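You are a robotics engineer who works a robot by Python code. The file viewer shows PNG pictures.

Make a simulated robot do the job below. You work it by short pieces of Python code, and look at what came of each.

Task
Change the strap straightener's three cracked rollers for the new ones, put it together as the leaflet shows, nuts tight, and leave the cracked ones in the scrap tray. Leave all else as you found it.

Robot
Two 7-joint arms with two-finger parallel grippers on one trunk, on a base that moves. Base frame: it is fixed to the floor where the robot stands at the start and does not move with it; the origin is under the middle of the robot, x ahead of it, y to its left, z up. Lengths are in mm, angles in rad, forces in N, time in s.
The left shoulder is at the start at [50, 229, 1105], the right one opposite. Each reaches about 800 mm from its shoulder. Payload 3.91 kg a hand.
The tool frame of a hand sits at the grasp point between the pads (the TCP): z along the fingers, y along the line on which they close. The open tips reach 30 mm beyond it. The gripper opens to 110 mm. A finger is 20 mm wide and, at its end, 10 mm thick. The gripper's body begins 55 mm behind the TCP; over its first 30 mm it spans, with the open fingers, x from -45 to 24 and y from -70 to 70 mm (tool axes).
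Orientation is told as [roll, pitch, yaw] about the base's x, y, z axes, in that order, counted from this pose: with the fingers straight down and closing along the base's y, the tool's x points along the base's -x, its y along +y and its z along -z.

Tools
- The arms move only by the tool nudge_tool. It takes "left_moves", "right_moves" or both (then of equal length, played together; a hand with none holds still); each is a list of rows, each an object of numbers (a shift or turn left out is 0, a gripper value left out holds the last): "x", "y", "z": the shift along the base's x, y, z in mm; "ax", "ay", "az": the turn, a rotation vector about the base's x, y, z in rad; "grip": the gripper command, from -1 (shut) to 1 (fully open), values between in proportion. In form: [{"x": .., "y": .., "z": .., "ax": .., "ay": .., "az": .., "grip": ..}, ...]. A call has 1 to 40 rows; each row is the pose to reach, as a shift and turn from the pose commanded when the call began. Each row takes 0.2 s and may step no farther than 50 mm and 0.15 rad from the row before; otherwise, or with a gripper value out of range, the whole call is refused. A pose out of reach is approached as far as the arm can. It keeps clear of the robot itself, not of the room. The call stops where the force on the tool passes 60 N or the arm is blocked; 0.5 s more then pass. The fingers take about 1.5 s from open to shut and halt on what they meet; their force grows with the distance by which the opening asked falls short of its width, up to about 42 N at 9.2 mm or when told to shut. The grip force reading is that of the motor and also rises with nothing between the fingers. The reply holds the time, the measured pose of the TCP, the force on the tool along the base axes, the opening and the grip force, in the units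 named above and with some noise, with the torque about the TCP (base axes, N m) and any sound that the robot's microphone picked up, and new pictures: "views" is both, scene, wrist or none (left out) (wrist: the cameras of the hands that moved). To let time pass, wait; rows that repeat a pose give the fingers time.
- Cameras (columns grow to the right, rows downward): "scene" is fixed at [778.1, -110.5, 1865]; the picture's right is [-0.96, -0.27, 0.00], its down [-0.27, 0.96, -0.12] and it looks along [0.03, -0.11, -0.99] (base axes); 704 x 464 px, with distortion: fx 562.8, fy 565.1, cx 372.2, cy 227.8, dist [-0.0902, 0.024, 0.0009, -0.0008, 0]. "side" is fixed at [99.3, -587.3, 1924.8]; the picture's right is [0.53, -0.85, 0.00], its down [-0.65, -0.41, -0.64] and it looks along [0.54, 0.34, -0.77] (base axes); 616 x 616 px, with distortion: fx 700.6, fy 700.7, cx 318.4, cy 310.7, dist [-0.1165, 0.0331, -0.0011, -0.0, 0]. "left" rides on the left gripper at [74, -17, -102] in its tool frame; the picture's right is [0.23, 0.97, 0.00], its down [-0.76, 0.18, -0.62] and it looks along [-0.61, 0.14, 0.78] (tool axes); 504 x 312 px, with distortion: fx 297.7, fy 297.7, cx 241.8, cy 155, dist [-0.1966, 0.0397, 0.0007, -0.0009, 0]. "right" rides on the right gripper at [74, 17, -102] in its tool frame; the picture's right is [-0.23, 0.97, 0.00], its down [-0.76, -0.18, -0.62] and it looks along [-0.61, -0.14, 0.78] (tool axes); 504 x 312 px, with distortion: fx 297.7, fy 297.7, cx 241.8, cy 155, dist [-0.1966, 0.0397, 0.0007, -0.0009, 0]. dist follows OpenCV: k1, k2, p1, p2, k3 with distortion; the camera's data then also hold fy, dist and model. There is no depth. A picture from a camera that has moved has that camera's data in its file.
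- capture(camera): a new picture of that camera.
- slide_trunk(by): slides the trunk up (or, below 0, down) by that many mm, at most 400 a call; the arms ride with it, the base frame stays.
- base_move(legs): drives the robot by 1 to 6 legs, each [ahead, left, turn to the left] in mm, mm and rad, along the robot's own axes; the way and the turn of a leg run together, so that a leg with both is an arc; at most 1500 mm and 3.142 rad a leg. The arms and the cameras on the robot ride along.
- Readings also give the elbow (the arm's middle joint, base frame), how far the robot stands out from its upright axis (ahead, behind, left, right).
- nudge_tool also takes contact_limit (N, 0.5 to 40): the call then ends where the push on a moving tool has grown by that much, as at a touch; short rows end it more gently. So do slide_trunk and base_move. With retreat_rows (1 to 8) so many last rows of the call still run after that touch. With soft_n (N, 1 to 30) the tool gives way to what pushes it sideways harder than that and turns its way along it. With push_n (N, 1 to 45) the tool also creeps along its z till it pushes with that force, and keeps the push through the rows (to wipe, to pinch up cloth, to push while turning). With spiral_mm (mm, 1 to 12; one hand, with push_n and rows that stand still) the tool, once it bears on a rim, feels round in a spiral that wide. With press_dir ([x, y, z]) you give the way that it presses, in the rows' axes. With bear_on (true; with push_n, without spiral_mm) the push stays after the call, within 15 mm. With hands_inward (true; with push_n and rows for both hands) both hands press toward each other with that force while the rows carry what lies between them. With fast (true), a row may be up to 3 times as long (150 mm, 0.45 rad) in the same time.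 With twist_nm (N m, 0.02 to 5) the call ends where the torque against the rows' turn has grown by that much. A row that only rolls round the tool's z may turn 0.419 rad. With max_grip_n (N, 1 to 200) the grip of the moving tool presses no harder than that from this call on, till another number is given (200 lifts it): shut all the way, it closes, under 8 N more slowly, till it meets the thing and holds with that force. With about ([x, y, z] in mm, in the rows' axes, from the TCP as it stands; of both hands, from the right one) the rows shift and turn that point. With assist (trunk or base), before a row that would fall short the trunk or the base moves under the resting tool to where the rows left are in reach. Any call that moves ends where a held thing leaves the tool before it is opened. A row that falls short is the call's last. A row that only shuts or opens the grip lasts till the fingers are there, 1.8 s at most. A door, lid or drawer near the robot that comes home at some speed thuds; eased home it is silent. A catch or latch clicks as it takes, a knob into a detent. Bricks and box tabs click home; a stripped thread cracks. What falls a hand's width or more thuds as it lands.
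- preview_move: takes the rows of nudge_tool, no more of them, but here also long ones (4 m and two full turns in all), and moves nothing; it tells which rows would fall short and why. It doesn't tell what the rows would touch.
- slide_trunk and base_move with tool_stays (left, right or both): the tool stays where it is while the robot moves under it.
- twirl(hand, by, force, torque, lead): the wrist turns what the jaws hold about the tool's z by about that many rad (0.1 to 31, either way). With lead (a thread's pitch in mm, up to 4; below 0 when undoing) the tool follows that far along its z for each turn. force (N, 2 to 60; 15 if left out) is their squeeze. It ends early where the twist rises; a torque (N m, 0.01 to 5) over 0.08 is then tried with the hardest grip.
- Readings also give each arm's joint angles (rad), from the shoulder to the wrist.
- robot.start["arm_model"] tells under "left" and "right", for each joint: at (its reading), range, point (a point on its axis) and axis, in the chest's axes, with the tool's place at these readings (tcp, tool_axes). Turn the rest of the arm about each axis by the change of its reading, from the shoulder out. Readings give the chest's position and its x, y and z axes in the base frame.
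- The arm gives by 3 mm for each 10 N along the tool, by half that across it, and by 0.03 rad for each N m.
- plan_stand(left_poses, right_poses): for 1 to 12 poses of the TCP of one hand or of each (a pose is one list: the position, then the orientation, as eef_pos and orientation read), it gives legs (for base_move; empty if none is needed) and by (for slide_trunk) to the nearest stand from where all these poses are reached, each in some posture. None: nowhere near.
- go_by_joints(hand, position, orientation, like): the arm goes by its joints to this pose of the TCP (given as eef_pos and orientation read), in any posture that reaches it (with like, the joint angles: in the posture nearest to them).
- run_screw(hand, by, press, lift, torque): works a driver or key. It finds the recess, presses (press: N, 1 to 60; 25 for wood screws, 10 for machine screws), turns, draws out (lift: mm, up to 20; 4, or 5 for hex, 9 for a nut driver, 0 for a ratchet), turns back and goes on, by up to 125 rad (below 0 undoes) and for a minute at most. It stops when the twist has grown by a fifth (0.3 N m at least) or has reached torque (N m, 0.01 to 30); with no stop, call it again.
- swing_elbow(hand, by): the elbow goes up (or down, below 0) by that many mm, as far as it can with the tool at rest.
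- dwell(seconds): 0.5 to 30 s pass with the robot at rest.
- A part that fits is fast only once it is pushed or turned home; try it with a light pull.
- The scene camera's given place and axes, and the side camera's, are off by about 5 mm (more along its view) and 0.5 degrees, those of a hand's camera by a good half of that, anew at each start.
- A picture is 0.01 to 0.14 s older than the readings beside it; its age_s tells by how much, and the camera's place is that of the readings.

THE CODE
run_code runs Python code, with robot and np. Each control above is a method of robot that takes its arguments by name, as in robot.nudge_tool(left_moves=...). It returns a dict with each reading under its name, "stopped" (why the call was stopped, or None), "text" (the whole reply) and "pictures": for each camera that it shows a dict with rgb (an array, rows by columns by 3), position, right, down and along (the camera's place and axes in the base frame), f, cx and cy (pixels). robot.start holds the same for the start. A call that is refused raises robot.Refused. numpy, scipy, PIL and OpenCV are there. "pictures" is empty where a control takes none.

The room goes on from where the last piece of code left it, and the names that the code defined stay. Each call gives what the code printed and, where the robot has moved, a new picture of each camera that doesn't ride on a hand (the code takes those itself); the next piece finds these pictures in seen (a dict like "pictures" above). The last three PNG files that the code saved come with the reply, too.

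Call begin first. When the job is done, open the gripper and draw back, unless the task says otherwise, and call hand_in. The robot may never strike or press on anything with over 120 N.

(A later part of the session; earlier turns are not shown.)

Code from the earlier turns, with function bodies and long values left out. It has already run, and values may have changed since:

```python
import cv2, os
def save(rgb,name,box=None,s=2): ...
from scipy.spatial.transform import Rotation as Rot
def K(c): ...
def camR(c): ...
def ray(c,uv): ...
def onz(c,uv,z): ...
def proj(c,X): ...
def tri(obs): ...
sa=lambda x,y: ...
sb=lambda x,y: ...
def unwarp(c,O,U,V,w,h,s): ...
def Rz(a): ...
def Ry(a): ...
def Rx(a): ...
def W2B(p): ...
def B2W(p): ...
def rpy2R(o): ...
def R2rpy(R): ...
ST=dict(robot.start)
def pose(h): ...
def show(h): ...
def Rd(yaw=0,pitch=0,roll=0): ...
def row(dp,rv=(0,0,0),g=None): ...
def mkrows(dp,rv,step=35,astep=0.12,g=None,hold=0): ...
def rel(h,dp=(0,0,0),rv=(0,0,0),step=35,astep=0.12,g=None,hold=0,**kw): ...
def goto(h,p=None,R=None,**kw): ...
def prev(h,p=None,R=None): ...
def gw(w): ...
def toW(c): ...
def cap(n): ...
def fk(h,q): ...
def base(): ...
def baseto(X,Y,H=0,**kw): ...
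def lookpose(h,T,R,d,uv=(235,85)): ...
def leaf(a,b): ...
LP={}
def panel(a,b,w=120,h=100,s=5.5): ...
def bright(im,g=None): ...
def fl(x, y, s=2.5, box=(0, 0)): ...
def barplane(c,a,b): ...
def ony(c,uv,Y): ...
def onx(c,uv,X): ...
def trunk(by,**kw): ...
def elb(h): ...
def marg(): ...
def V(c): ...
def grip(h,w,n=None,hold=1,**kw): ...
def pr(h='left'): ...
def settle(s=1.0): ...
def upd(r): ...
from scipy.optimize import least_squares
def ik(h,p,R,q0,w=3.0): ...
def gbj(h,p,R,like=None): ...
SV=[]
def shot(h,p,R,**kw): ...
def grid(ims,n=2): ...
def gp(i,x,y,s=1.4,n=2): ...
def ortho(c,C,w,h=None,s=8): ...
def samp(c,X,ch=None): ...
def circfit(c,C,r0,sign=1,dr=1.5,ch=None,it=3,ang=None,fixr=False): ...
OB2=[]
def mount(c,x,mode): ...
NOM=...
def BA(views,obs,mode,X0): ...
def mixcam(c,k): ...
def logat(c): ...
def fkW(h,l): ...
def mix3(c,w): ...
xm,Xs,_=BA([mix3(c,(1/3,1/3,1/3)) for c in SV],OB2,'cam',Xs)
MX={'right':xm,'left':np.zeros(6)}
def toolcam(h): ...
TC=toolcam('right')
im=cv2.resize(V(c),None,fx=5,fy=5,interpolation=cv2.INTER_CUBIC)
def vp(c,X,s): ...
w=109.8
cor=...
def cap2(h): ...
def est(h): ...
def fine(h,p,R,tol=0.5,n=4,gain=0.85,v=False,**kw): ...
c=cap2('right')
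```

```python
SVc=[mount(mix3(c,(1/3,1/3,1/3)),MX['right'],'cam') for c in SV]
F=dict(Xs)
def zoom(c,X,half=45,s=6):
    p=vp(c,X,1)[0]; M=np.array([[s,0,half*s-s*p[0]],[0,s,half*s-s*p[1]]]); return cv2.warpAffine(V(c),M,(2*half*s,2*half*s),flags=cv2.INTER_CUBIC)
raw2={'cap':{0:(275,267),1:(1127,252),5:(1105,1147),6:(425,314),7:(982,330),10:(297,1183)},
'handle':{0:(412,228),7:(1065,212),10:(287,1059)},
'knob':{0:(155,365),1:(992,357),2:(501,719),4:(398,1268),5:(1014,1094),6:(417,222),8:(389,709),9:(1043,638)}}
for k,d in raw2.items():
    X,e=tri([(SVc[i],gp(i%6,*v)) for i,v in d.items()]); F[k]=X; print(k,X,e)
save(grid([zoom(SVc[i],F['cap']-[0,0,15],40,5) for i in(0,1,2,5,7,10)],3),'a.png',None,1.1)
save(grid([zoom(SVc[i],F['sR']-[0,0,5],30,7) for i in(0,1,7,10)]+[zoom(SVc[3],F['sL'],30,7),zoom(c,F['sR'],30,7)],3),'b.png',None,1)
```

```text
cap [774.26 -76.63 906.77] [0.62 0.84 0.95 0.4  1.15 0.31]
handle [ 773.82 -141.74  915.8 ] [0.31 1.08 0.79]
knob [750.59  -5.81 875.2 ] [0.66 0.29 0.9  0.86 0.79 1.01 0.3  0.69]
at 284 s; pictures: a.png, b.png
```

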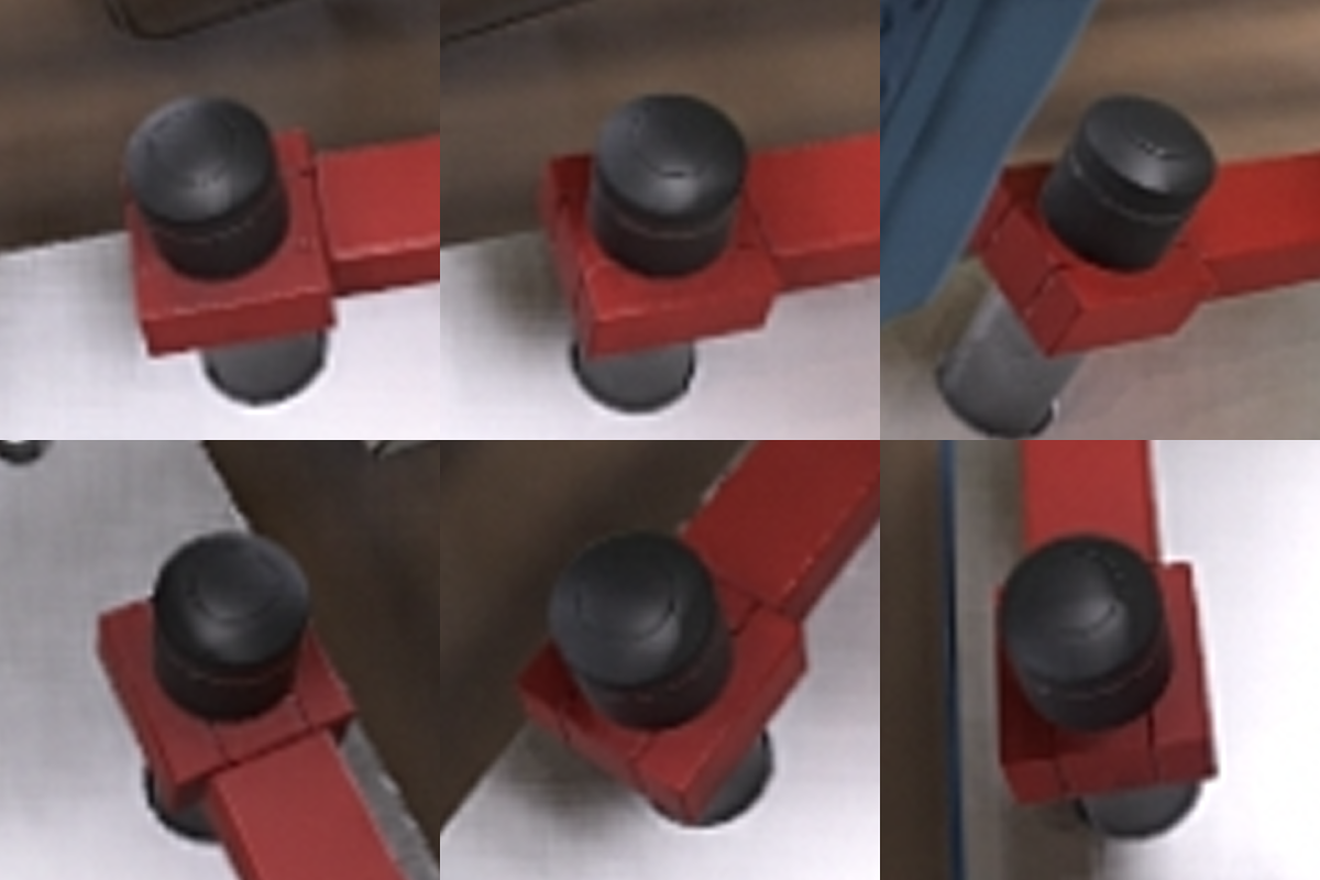

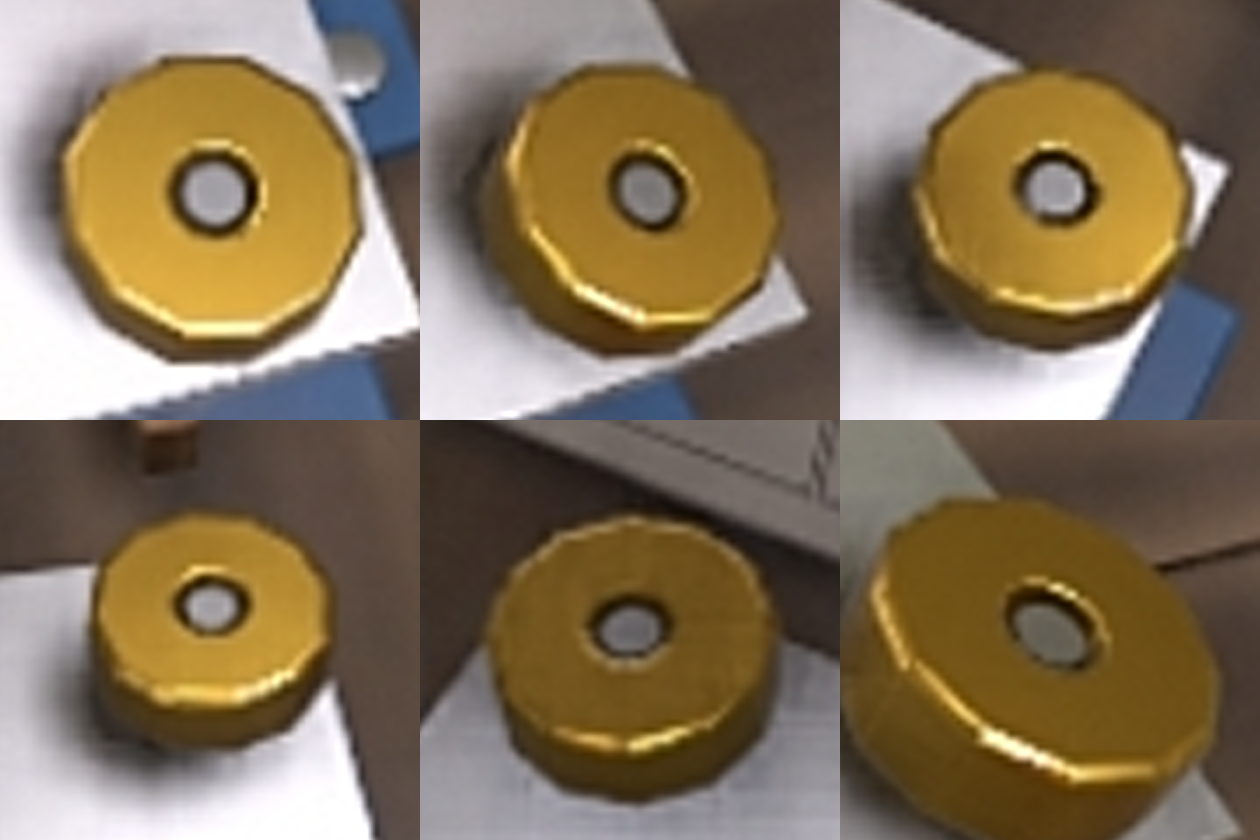

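```python
goto('right',[730,-35,970],Rd(0),g=1)
goto('right',[720,-300,990],Rd(0))
goto('left',[700,300,980],Rd(0),g=1)
SL=[]
for p,y in [([750,80,935],0),([750,90,935],0.8),([750,30,935],1.4),([740,50,935],-0.7),([750,70,935],-1.5),([750,70,935],-2.2),([745,40,910],-1.5),([745,50,910],0)]:
    goto('left',p,Rd(y)); settle(1.0); c=cap('left'); c['hand']='left'; c['fk']=fkW('left',ST); SL.append(c)
show('left')
save(grid([V(c) for c in SL]),'a.png',None,1.2)
```

```text
left W [745.64  51.26 910.9 ] rpy [0.004, -0.001, -0.001] F [-0.5   0.27  0.  ] M [-0.01  0.04  0.03] w 109.8 gf 0.0 q [ 1.62  0.15 -1.8   1.57  1.62 -1.36  1.41] t 313.9
at 314 s; pictures: scene, side, a.png
```

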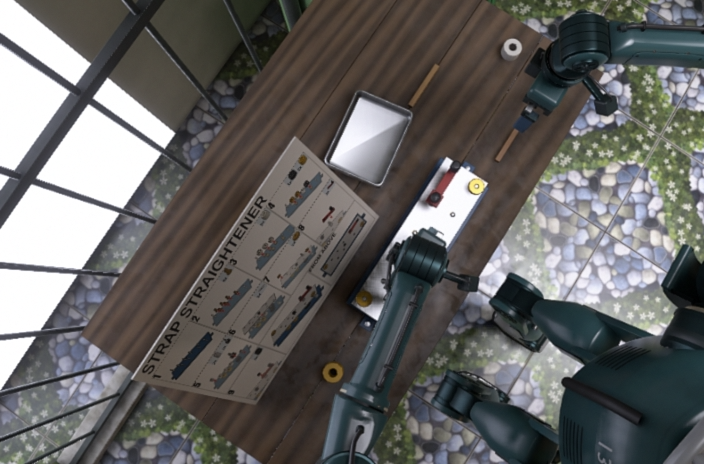

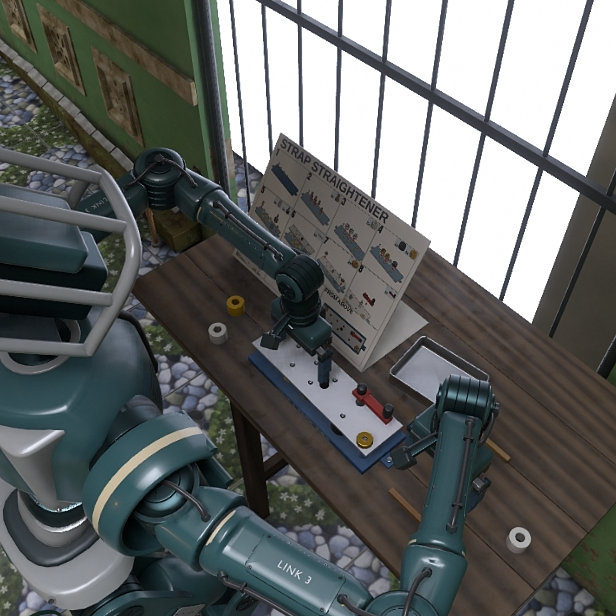

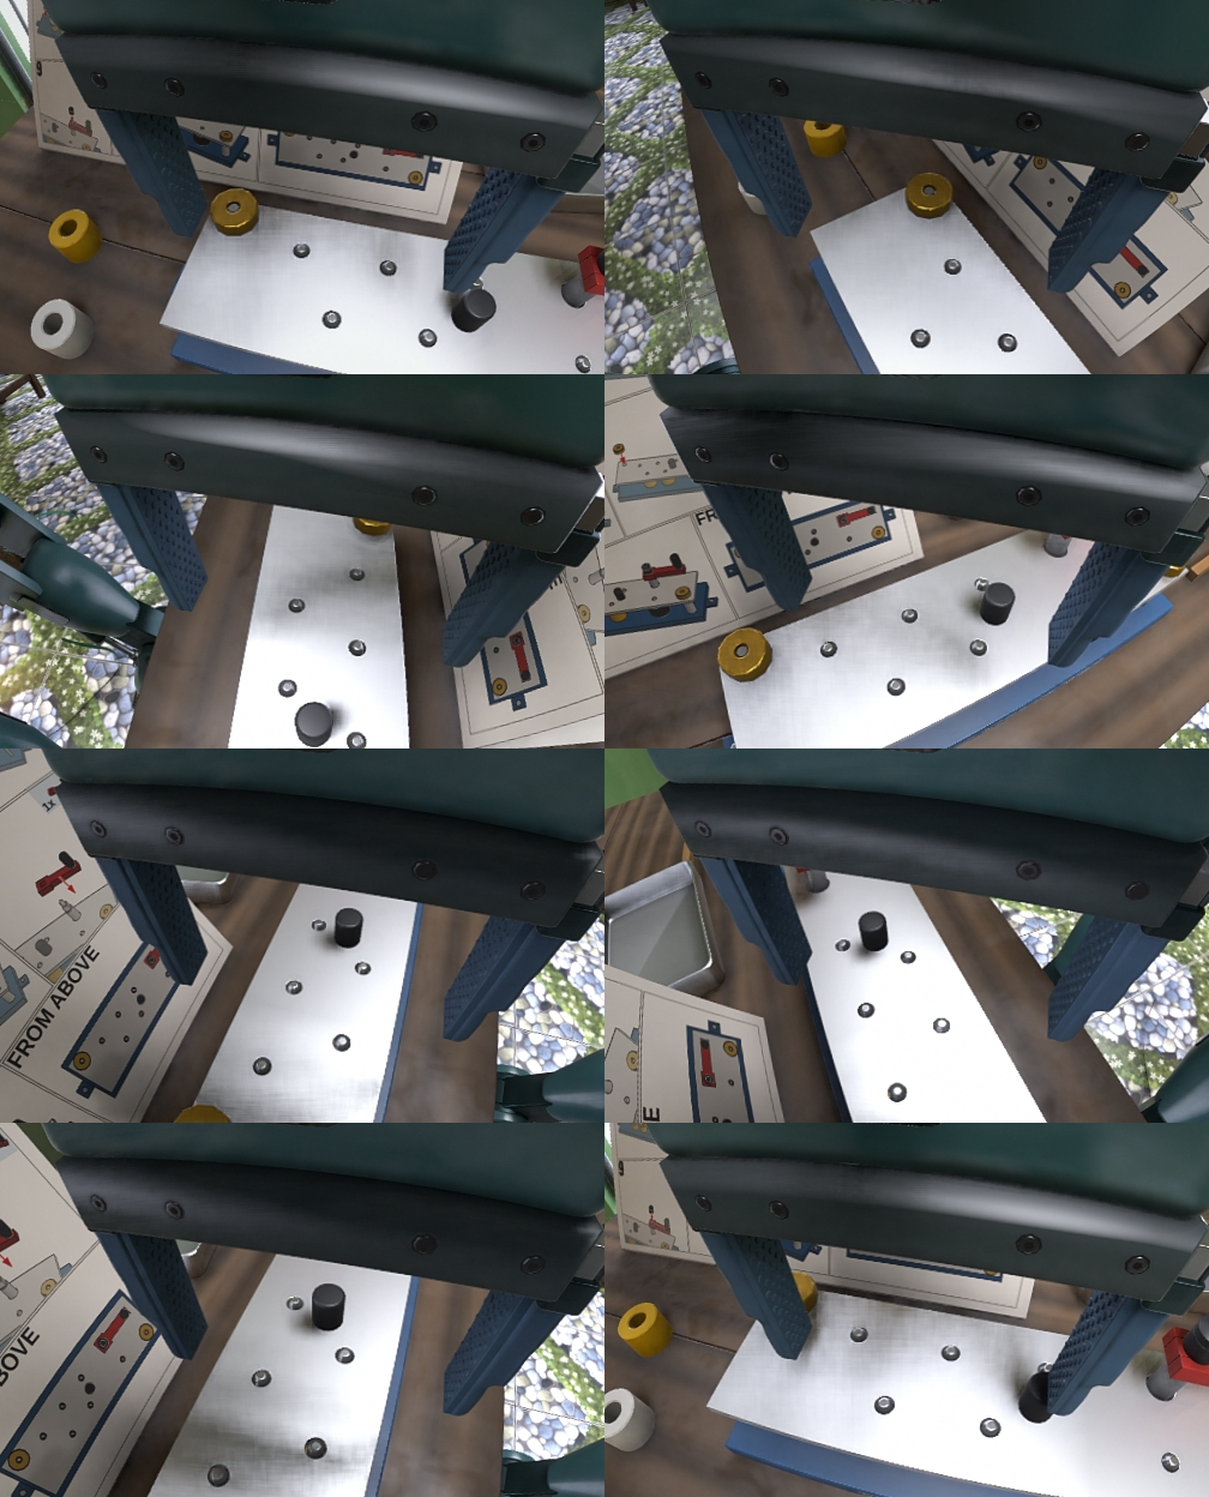

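```python
rawL={0:{'w1':(301,250),'w2':(388,267),'y1':(332,319),'y2':(428,337),'sL':(233,207)},
1:{'w1':(953,266),'w2':(1007,342),'y1':(921,338),'sL':(929,190)},
2:{'w1':(357,574),'w2':(357,647),'y1':(296,605),'y2':(287,687)},
3:{'w1':(828,648),'w2':(909,615),'y1':(896,686),'y2':(978,647),'sL':(741,650)},
4:{'w1':(262,1066),'w2':(293,987),'y1':(341,1042),'y2':(362,968)},
5:{'w1':(897,1092),'w2':(866,1010),'y1':(941,1025),'y2':(908,957),'w3':(842,945)},
6:{'w1':(218,1475),'w2':(262,1378),'y1':(315,1447),'y2':(344,1355)},
7:{'w1':(859,1334),'w2':(951,1352),'y1':(884,1404),'y2':(990,1427),'bk':(1170,1462)}}
SLm=[mix3(c,(1/3,1/3,1/3)) for c in SL]
OBL=[]
for i,d in rawL.items():
    for k,v in d.items():
        c=SLm[i];C=onz(c,gp(i,*v,s=1.2),F[k][2]);C2,r,e=circfit(c,C,4.7 if k[0]!='s' else 4,1,1.5,None if k[0]!='s' else (1,0,-1)); OBL.append((i,k,proj(c,C2)))
x,X_,r_=BA(SLm,[o for o in OBL if o[1] not in('w3','bk')],'cam',F); print(x,np.sqrt((r_**2).mean())); print({k:X_[k]-F[k] for k in X_})
s=least_squares(lambda x:np.concatenate([proj(mount(SLm[i],x,'cam'),F[k])-uv for i,k,uv in OBL if k[0]!='s']),np.zeros(6),loss='soft_l1',f_scale=.5); print(s.x,np.sqrt((s.fun**2).mean()))
MX['left']=s.x
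TLc=toolcam('left'); print(TLc['position'])
for k,v in {'Lfar':(130+345/8,150+158/8),'Lnear':(130+235/8,150+380/8),'Rfar':(350+(645-480)/8,150+470/8),'Rnear':(350+(638-480)/8,150+718/8)}.items():
    print(k,onz(TLc,fl(v[0]-.5,v[1]-.5,1),27))
SLc=[mount(c,MX['left'],'cam') for c in SLm]
print('sL',tri([(SLc[i],uv) for i,k,uv in OBL if k=='sL']+[(SVc[i],uv) for i,k,uv in OB2 if k=='sL']))
goto('left',[700,60,980],Rd(0))
R=Rd(-0.5,-0.75); p=lookpose('left',[774,-90,885],R,205); print(p); prev('left',p,R)
```

```text
[ 0.24 -1.61  2.43  2.41  3.47  2.35] 0.4669852043353915
{'sL': array([  1.03,   0.27, -10.85]), 'w1': array([ 0.71, -0.7 , -9.22]), 'w2': array([ 0.68, -0.38, -9.15]), 'y1': array([ 0.71, -0.52, -9.14]), 'y2': array([ 0.85, -0.32, -9.19])}
[  1.78   1.06  -4.97 -10.8   -2.89   0.31] 0.9201151894927934
[  76.61  -15.78 -106.54]
Lfar [-8.46 55.12 27.  ]
Lnear [10.51 55.15 27.  ]
Rfar [ -7.8  -54.88  27.  ]
Rnear [  9.95 -54.82  27.  ]
sL (array([784.85, 137.63, 870.28]), array([0.24, 0.47, 0.67, 0.39, 0.46]))
[716.88 -56.34 937.2 ]
every row is in reach
at 315 s; pictures: scene, side
```

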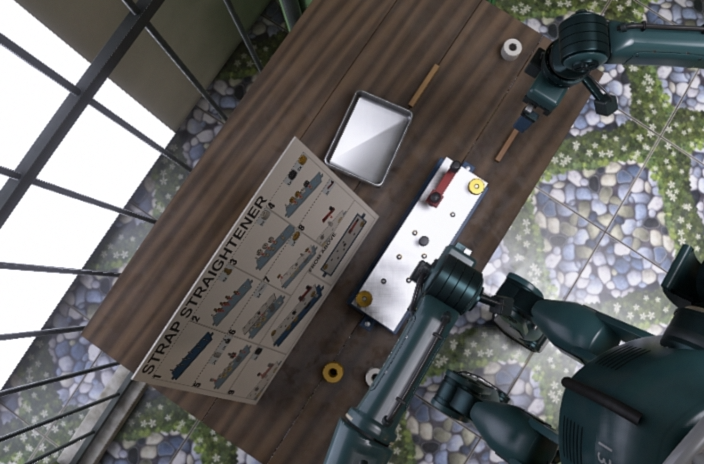

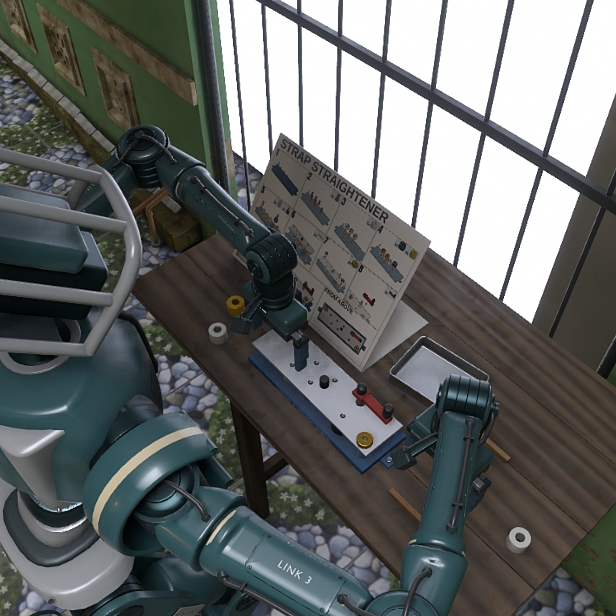

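```python
s=least_squares(lambda x:np.concatenate([proj(mount(SLm[i],x,'cam'),F[k]+[x[6],x[7],0])-uv for i,k,uv in OBL if k[0]!='s']),np.zeros(8),loss='soft_l1',f_scale=.5); print(s.x,np.sqrt((s.fun**2).mean()))
MX['left']=s.x[:6]; print(toolcam('left')['position'])
goto('left',p+[-15,10,5],R); settle(); cA=cap2('left'); show('left')
R2=Rd(-0.35,-0.85); p2=lookpose('left',[750,45,835],R2,220); print(p2); prev('left',p2,R2)
save(V(cA),'a.png',None,2.5); save(zoom(cA,[774,-90,885],70,8),'b.png',None,1)
```

```text
[ 0.22  3.91 -5.08  1.13  3.29  2.71  0.75 -0.52] 0.5117969403000703
[  74.15  -16.81 -108.41]
left W [702.44 -46.78 943.3 ] rpy [0.001, -0.745, -0.502] F [-0.31  0.32  0.2 ] M [0.01 0.02 0.04] w 109.8 gf 0.1 q [ 1.74 -0.04 -1.93  1.96  0.79 -1.2   1.77] t 318.2
[670.05  75.29 884.57]
every row is in reach
at 318 s; pictures: scene, side, a.png, b.png
```

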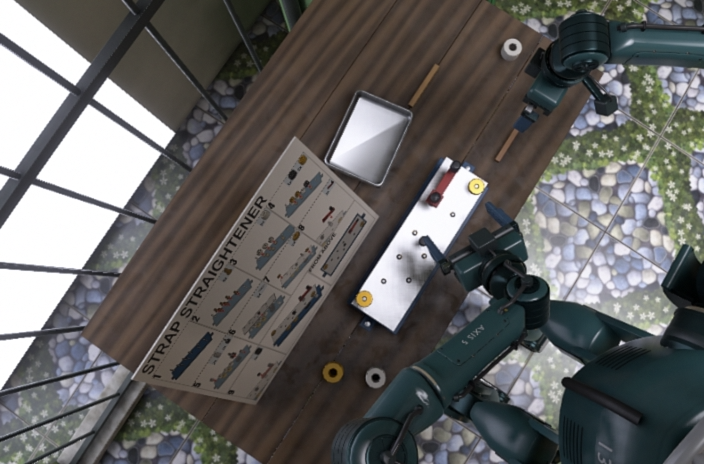

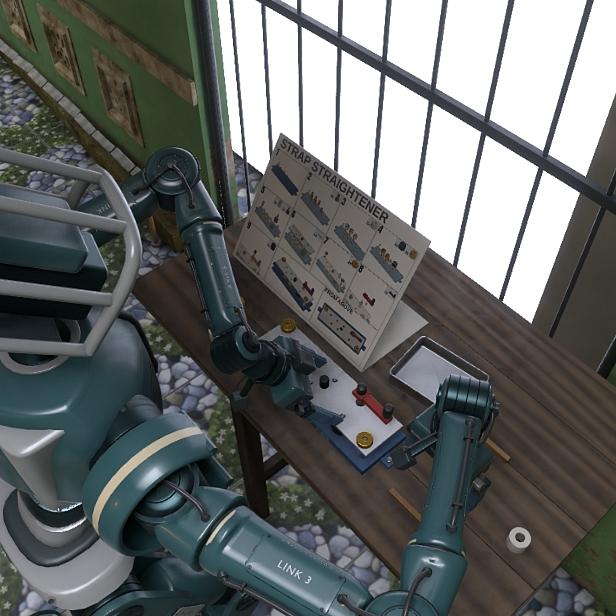

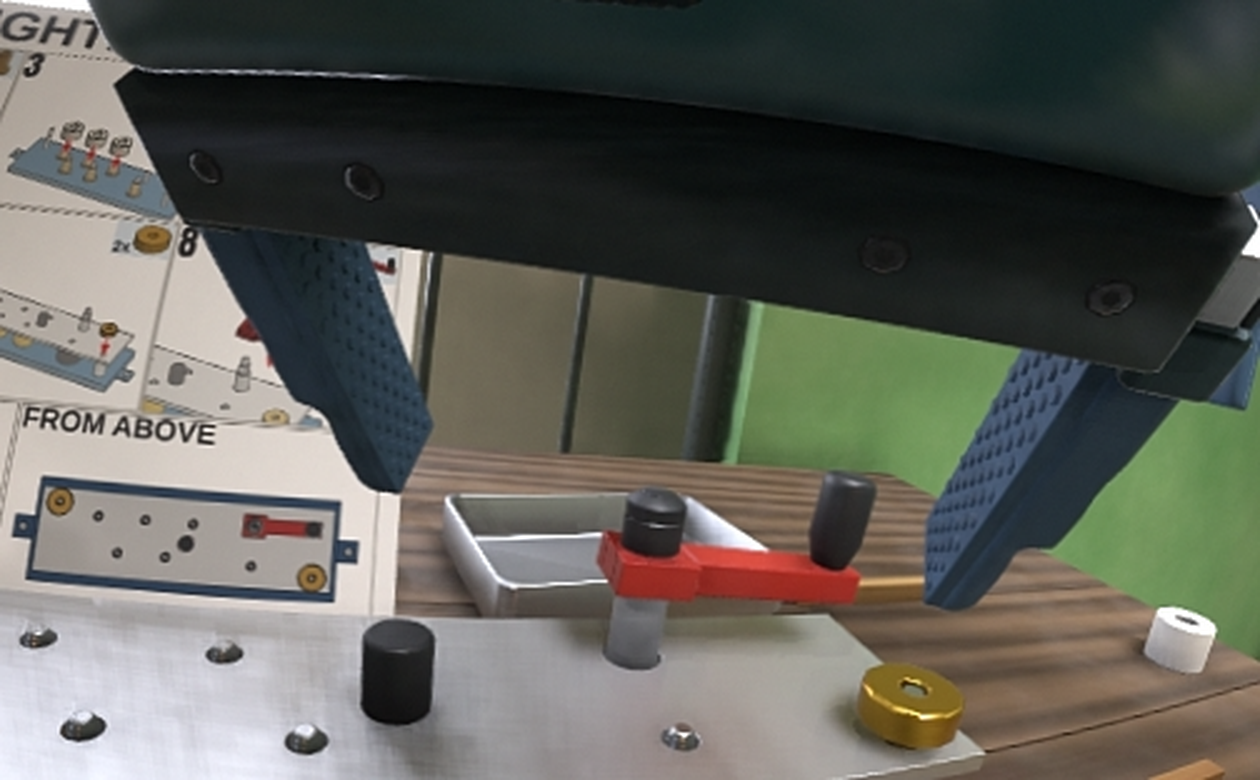

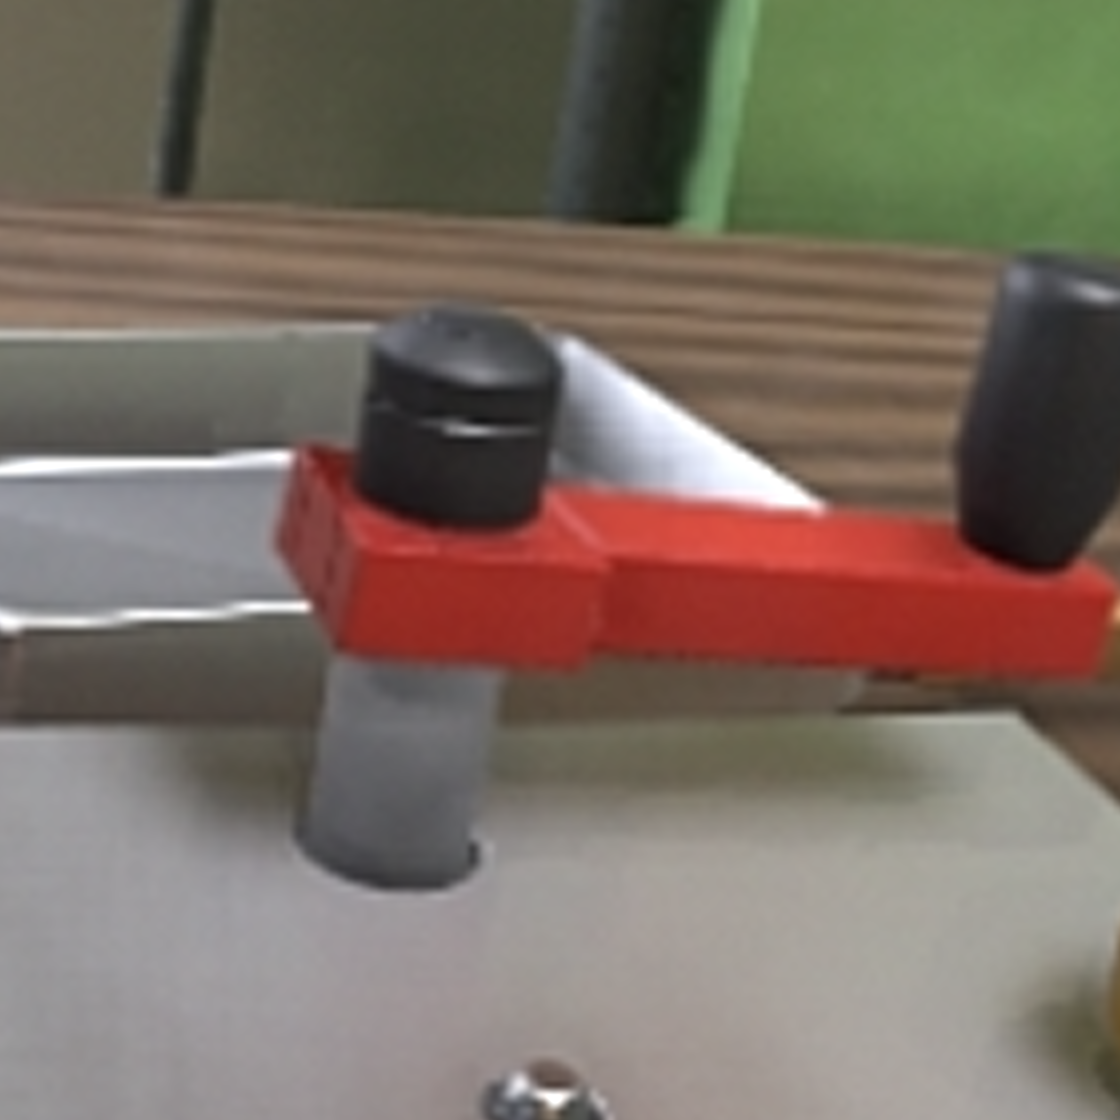

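```python
def unz(c,X,half,s,x,y):
    p=vp(c,X,1)[0]; return (503-(p[0]+(x-half*s)/s),311-(p[1]+(y-half*s)/s))
Z=lambda x,y:unz(cA,[774,-90,885],70,8,x,y)
Z1=lambda i,x,y:unz(SVc[i],F['cap']-[0,0,15],40,5,x/1.1%400,y/1.1%400)
print('hub near-left top',tri([(cA,Z(362,548)),(SVc[0],Z1(0,141,322)),(SVc[1],Z1(1,594,320)),(SVc[2],Z1(2,1081,310))]))
print('hub near-left bot',tri([(cA,Z(334,652)),(SVc[0],Z1(0,149,355)),(SVc[1],Z1(1,589,357)),(SVc[2],Z1(2,1049,355))]))
print('hub near-right top',tri([(cA,Z(612,568)),(SVc[0],Z1(0,331,291)),(SVc[1],Z1(1,779,285))]))
print('cap bottom',onx(cA,Z(445,530),766),'cap rim',onx(cA,Z(465,392),766))
print('nut top/bot',onx(cA,fl(905,716),710),onx(cA,fl(903,747),710),'knob',onx(cA,fl(397,650),742),onx(cA,fl(393,722),742))
save(np.hstack([ortho(SVc[0],[774,-105,890],110,60,10)]),'a.png',None,1)
for k,z,r0,vs in(('cap',904,9,(0,1,7,10)),('knob',874.5,9,(1,2,4,8))):
    for i in vs: print(k,circfit(SVc[i],[F[k][0],F[k][1],z],r0,0,1.5))
```

```text
hub near-left top (array([762.58, -65.38, 891.23]), array([0.51, 0.07, 0.7 , 0.41]))
hub near-left bot (array([762.59, -64.76, 881.85]), array([0.48, 0.44, 0.34, 0.47]))
hub near-right top (array([762.51, -88.92, 889.71]), array([0.83, 0.36, 0.54]))
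cap bottom [766.   -74.65 891.54] cap rim [766.   -74.45 904.64]
nut top/bot [ 710.   -129.35  870.49] [ 710.   -132.03  860.3 ] knob [742.    -5.61 876.57] [742.    -5.28 856.03]
cap (array([774.77, -76.22, 904.  ]), np.float64(9.528848100353173), np.float64(0.13599238883515666))
cap (array([775.11, -76.68, 904.  ]), np.float64(9.55619470722378), np.float64(0.16733230131196092))
cap (array([775.67, -77.11, 904.  ]), np.float64(9.094534758173696), np.float64(0.17412969144736934))
cap (array([774.77, -76.45, 904.  ]), np.float64(9.855764419237524), np.float64(0.09678495650295438))
knob (array([750.41,  -5.55, 874.5 ]), np.float64(8.969856526086003), np.float64(0.14653224598795575))
knob (array([750.77,  -6.7 , 874.5 ]), np.float64(8.346616531713947), np.float64(0.19697054083207477))
knob (array([750.59,  -5.34, 874.5 ]), np.float64(8.91671801105066), np.float64(0.1534043780731795))
knob (array([750.39,  -5.88, 874.5 ]), np.float64(8.801173298496657), np.float64(0.12252618224258227))
at 318 s; pictures: a.png
```

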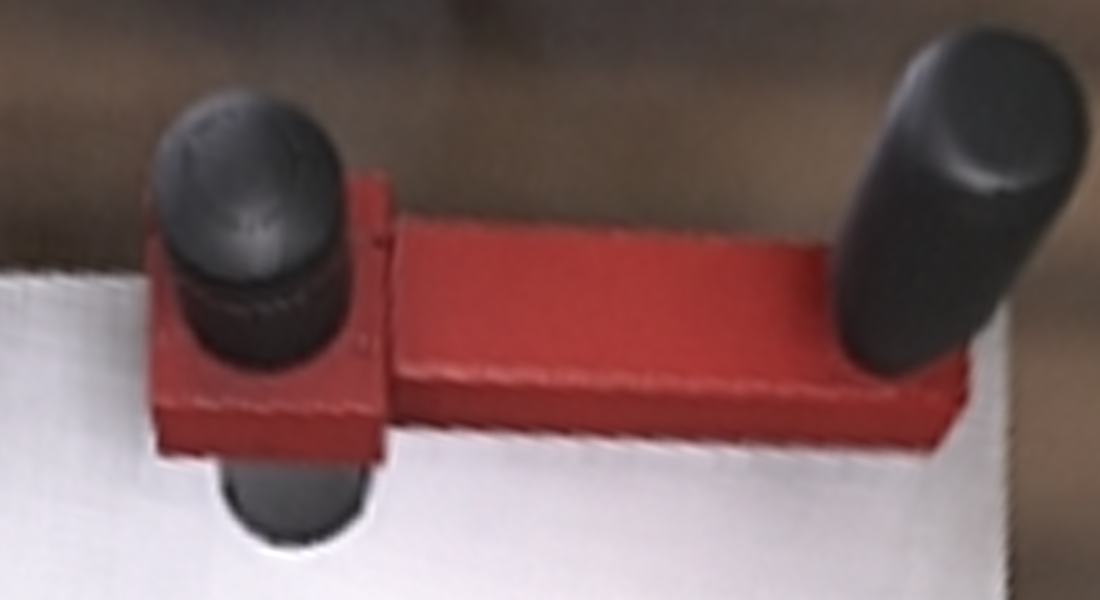

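```python
TIP=28.7
F['shaft']=np.array([774.6,-76.7,881.])
RL=Rd(-1.1,-0.65); pL=lookpose('left',[770,-77,895],RL,270); print(pL); prev('left',pL,RL)
goto('left',[690,20,975],Rd(-0.8,-0.65))
goto('left',pL,RL); show('left')
goto('right',[774.6,-76.7,990],Rd(0),g=gw(40))
goto('right',[774.6,-76.7,945],Rd(0)); fine('right',[774.6,-76.7,945],Rd(0))
goto('right',[774.6,-76.7,923],Rd(0),step=6); print(fine('right',[774.6,-76.7,922.5],Rd(0))[0])
cR=cap2('right');cL=cap2('left'); save(np.vstack([V(cR),V(cL)]),'a.png',None,2)
```

```text
[714.11  26.93 983.95]
every row is in reach
left W [713.55  28.68 984.3 ] rpy [0.003, -0.652, -1.101] F [-0.4   0.29 -0.2 ] M [ 0.02 -0.    0.  ] w 109.8 gf 0.1 q [ 1.96  0.38 -2.02  2.08  1.26 -0.62  0.82] t 320.5
[774.8  -76.78 921.97]
at 333 s; pictures: scene, side, a.png
```

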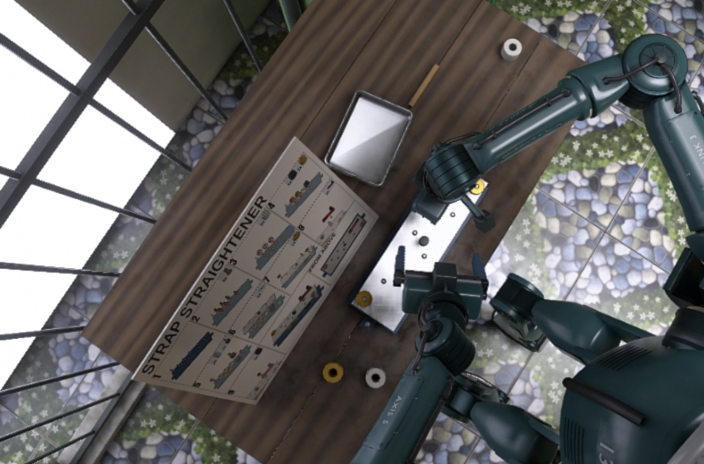

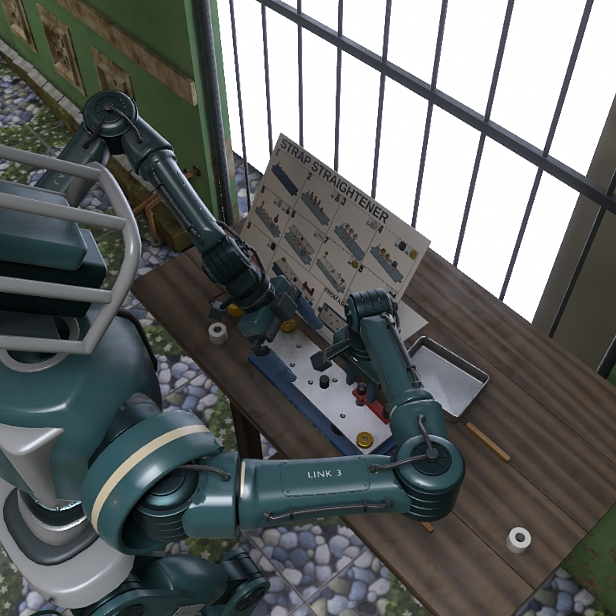

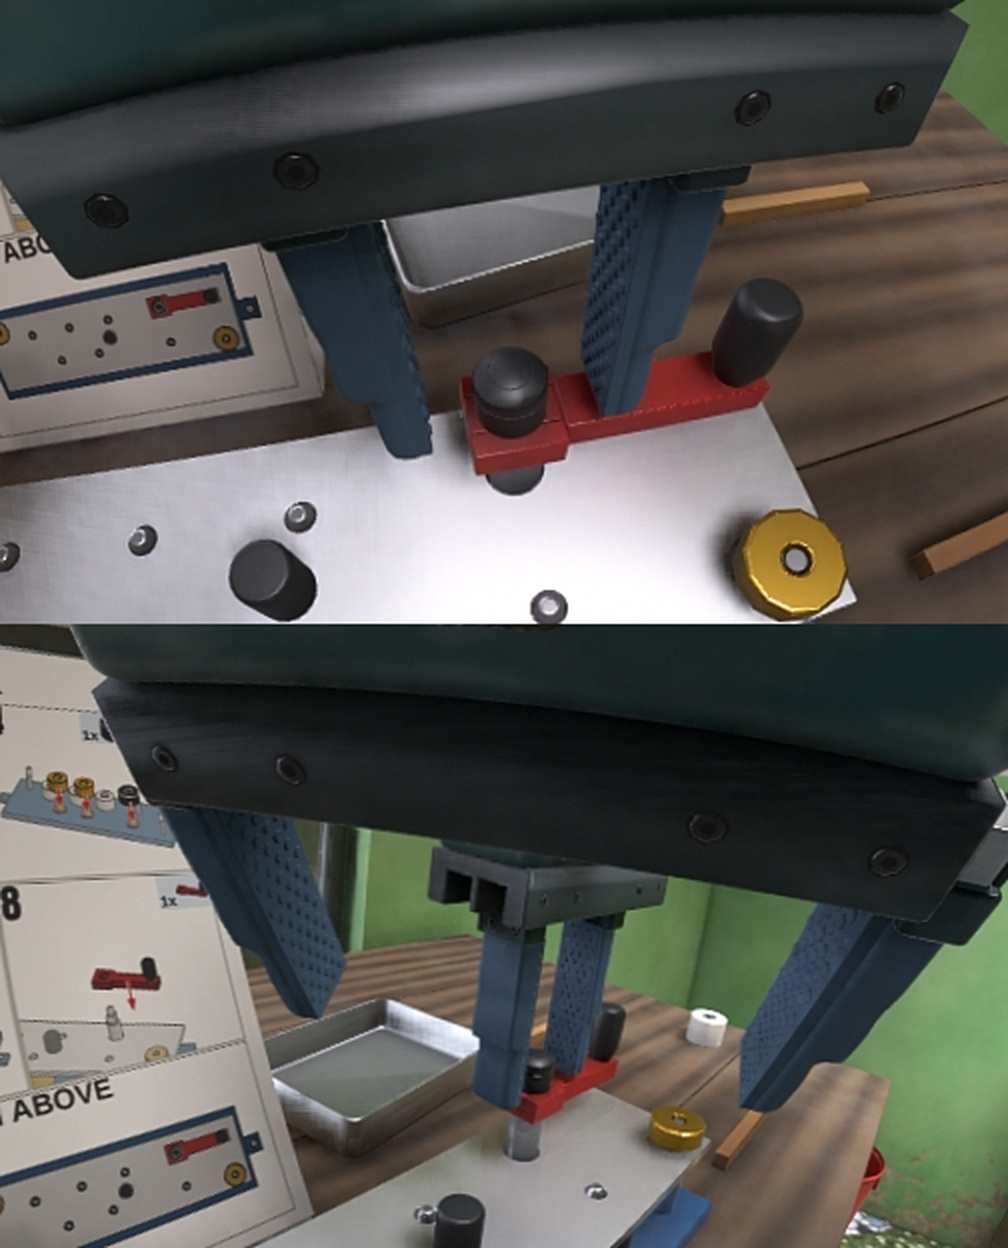

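```python
def mf(h,s=0.6):
    settle(s); return B2W(ST[h+'_mean force'])
REF={}
REF['cap_open']=cR
grip('right',0,30); print(mf('right')); show('right'); REF['cap']=cap2('right'); print(REF['cap']['tcp3'])
for i in range(5):
    rel('right',(0,0,1.5)); f=mf('right'); print(f,pose('right')[0],ST['right_gripper_width'])
    if f[2]<-14: break
cR=cap2('right');cL=cap2('left'); save(np.vstack([V(cR),V(cL)]),'a.png',None,2)
```

```text
[-0.12 -0.11  0.02]
right W [774.79 -77.13 922.3 ] rpy [-0.001, -0.006, -0.001] F [-0.6  -0.08 -1.2 ] M [0.05 0.01 0.  ] w 17.1 gf 25.0 q [ 1.53  0.7  -1.67  1.79  1.51 -1.46  1.1 ] t 335.1
[774.84 -76.75 922.11]
[-0.33  0.12 -1.21] [775.51 -77.43 921.8 ] 17.1
[-0.06  0.27 -1.66] [774.91 -76.15 925.7 ] 17.1
[ 0.02  0.3  -3.89] [774.88 -76.37 926.1 ] 17.1
  >> heard: pop
[ 0.15  0.17 -0.41] [776.09 -77.26 928.1 ] 17.1
[-0.13 -0.13  0.2 ] [775.27 -76.98 928.1 ] 17.1
at 340 s; pictures: scene, side, a.png
```

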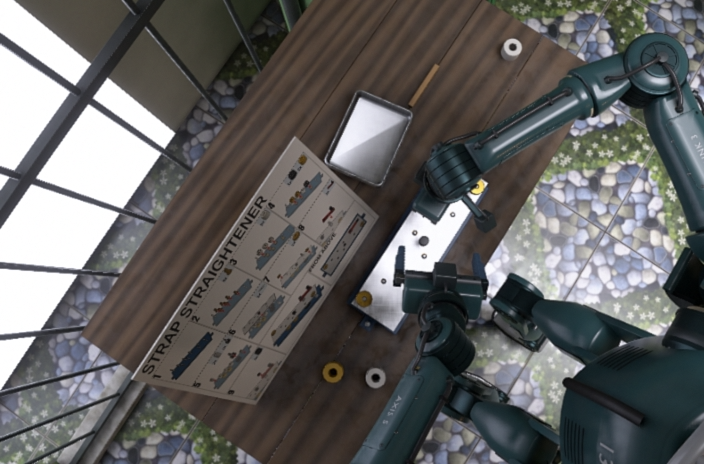

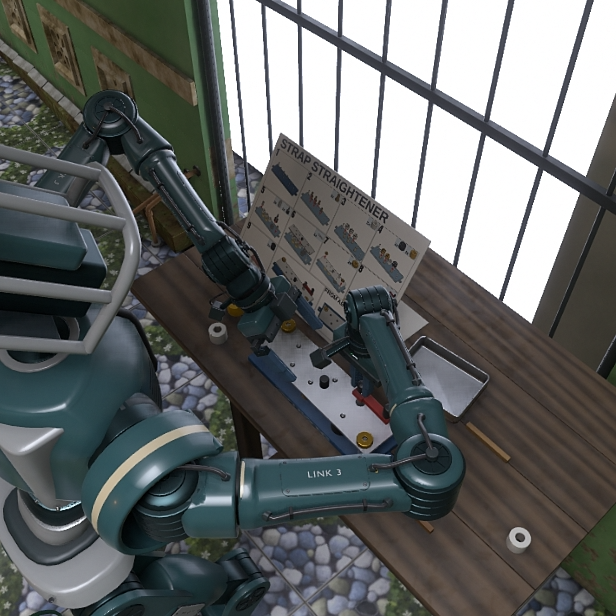

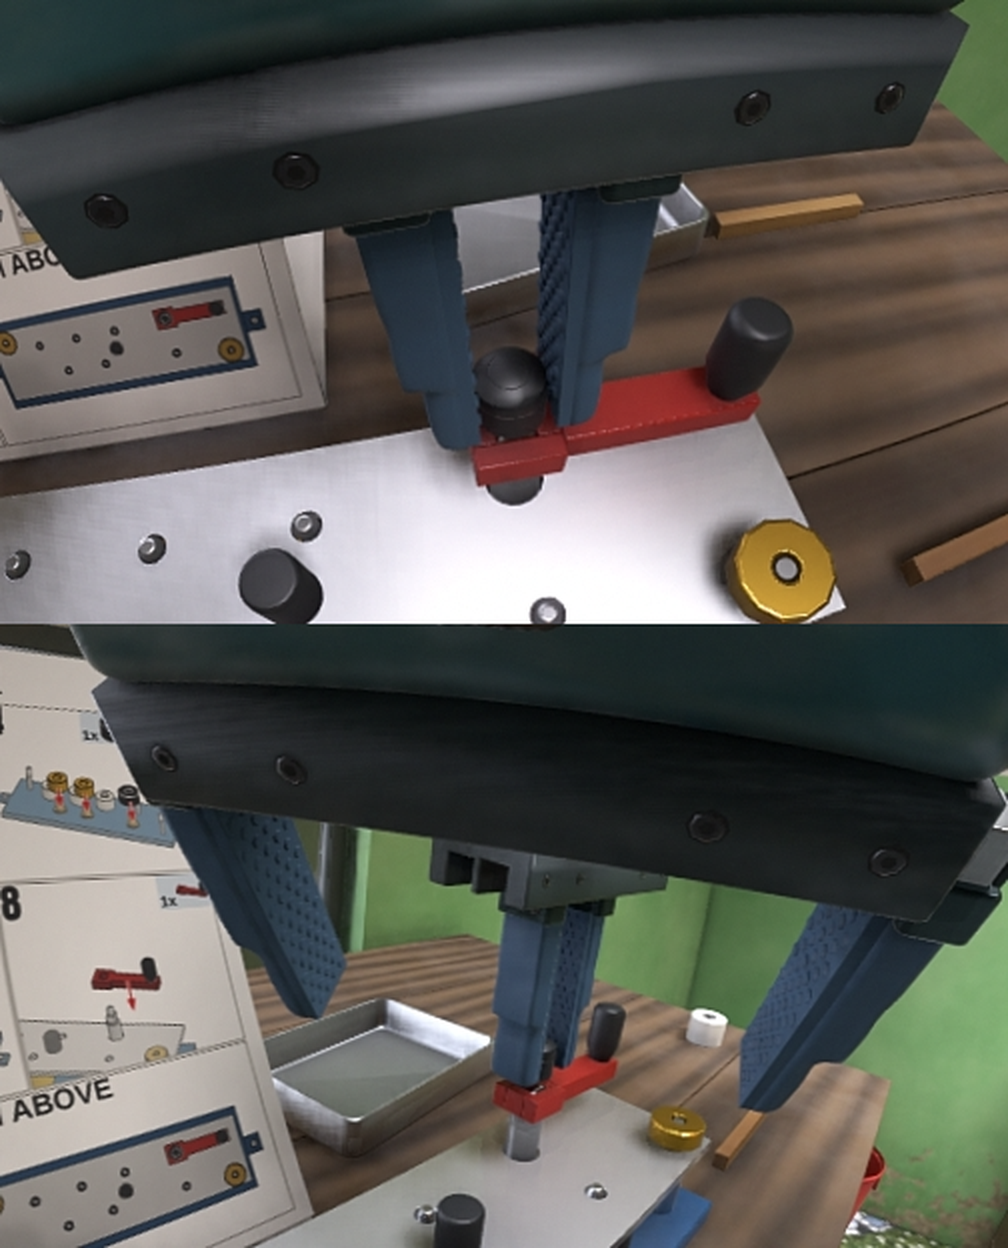

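```python
def place(h,XY,ztcp,R,wopen,above=12,up=60,lim=2.5):
    goto(h,[XY[0],XY[1],ztcp+above+25],R); settle(0.5)
    goto(h,[XY[0],XY[1],ztcp+above],R); settle(0.7)
    pe,Re=est(h); rel(h,(0,0,0),0.7*Rot.from_matrix(R@Re.T).as_rotvec())
    r=rel(h,(0,0,-above-6),step=1.2,contact_limit=lim); f=mf(h); c=cap2(h); print('set down at',c['tcp3'],f)
    if not r.get('stopped'): print('NO TOUCH'); return c
    grip(h,wopen); rel(h,(0,0,up),step=15); return c
rel('right',(0,0,15),step=3,contact_limit=6); print(mf('right'))
rel('right',(0,0,30),step=10); settle(0.7)
cL=cap2('left'); cR=cap2('right'); save(np.hstack([zoom(cL,[774,-77,915],60,5),zoom(cR,[774,-77,915],60,5)]),'a.png',None,1)
goto('right',[740,-250,975],Rd(0))
PL={}
PL['cap']=place('right',(690,-370),832,Rd(0),36)
settle(0.6); c=cap2('right'); save(V(c),'b.png',None,2)
```

```text
[ 0.08 -0.15  0.05]
STOPPED: stopped in row 13 (right hand): the force on the tool changed by as much as was asked; the commanded pose now 
set down at [ 689.64 -370.25  832.39] [-0.16  0.25  0.22]
at 355 s; pictures: scene, side, a.png, b.png
```

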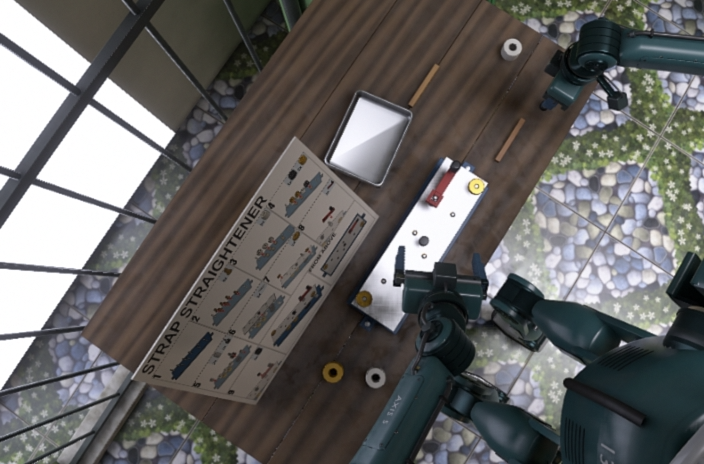

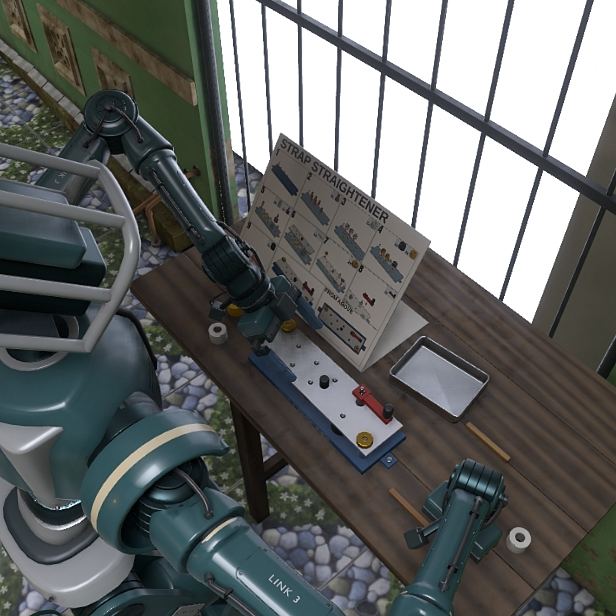

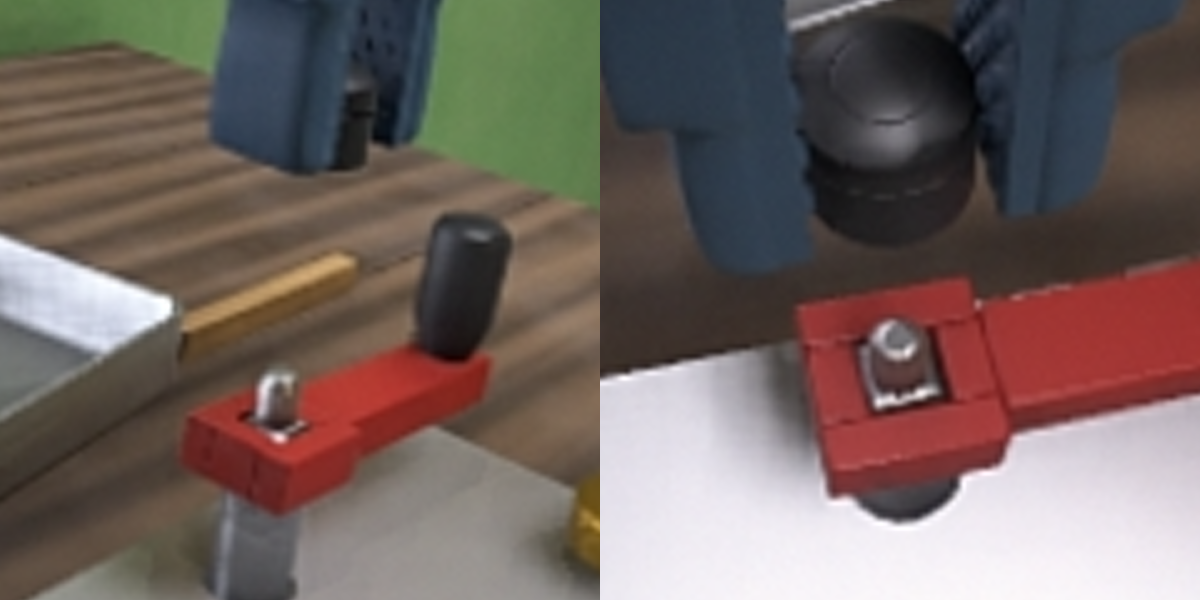

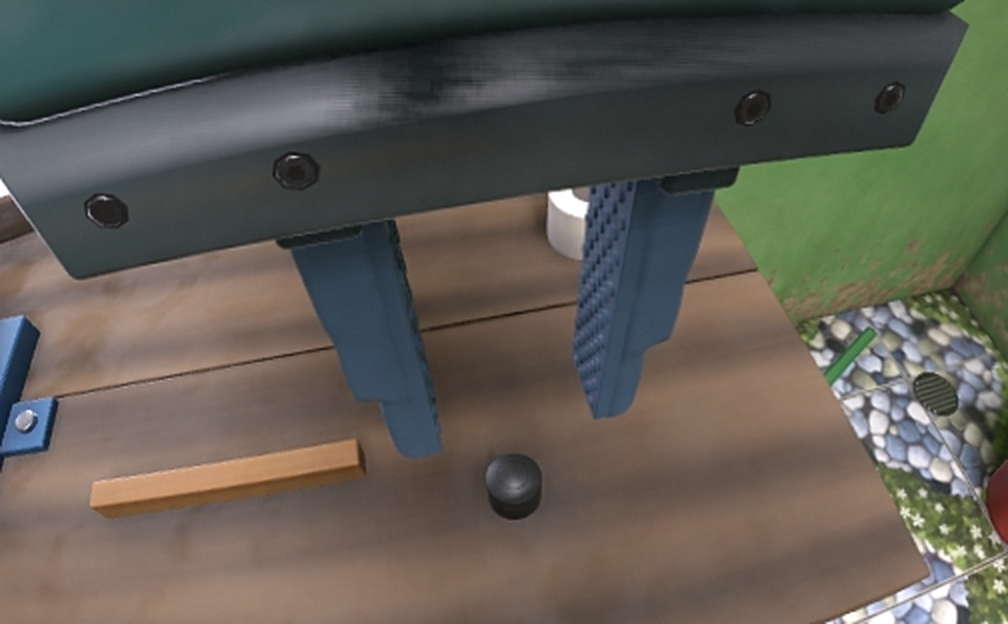

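```python
DY=-0.0074
RL=Rd(-0.9,-0.65); pL=lookpose('left',[770,-77,890],RL,310); print(pL); prev('left',pL,RL)
goto('left',pL,RL)
Rc=Rd(-np.pi/2+DY)
goto('right',[730,-300,975],Rd(-0.5),g=gw(45))
goto('right',[774.6,-76.7,975],Rc); 
goto('right',[774.6,-76.7,940],Rc); fine('right',[774.6,-76.7,940],Rc,n=2)
goto('right',[774.6,-76.7,912],Rc,step=6); print(fine('right',[774.6,-76.7,911.3],Rc)[0]); show('right')
cR=cap2('right');cL=cap2('left'); save(np.vstack([V(cR),V(cL)]),'a.png',None,2)
```

```text
[670.35  39.51 997.65]
every row is in reach
[774.68 -76.71 911.41]
right W [775.12 -76.82 911.6 ] rpy [0.003, -0.003, -1.577] F [-0.03  0.1  -0.2 ] M [-0.   -0.03 -0.06] w 45.0 gf 0.0 q [ 1.44  0.69 -1.58  1.78  1.45 -1.5   2.67] t 368.4
at 368 s; pictures: scene, side, a.png
```

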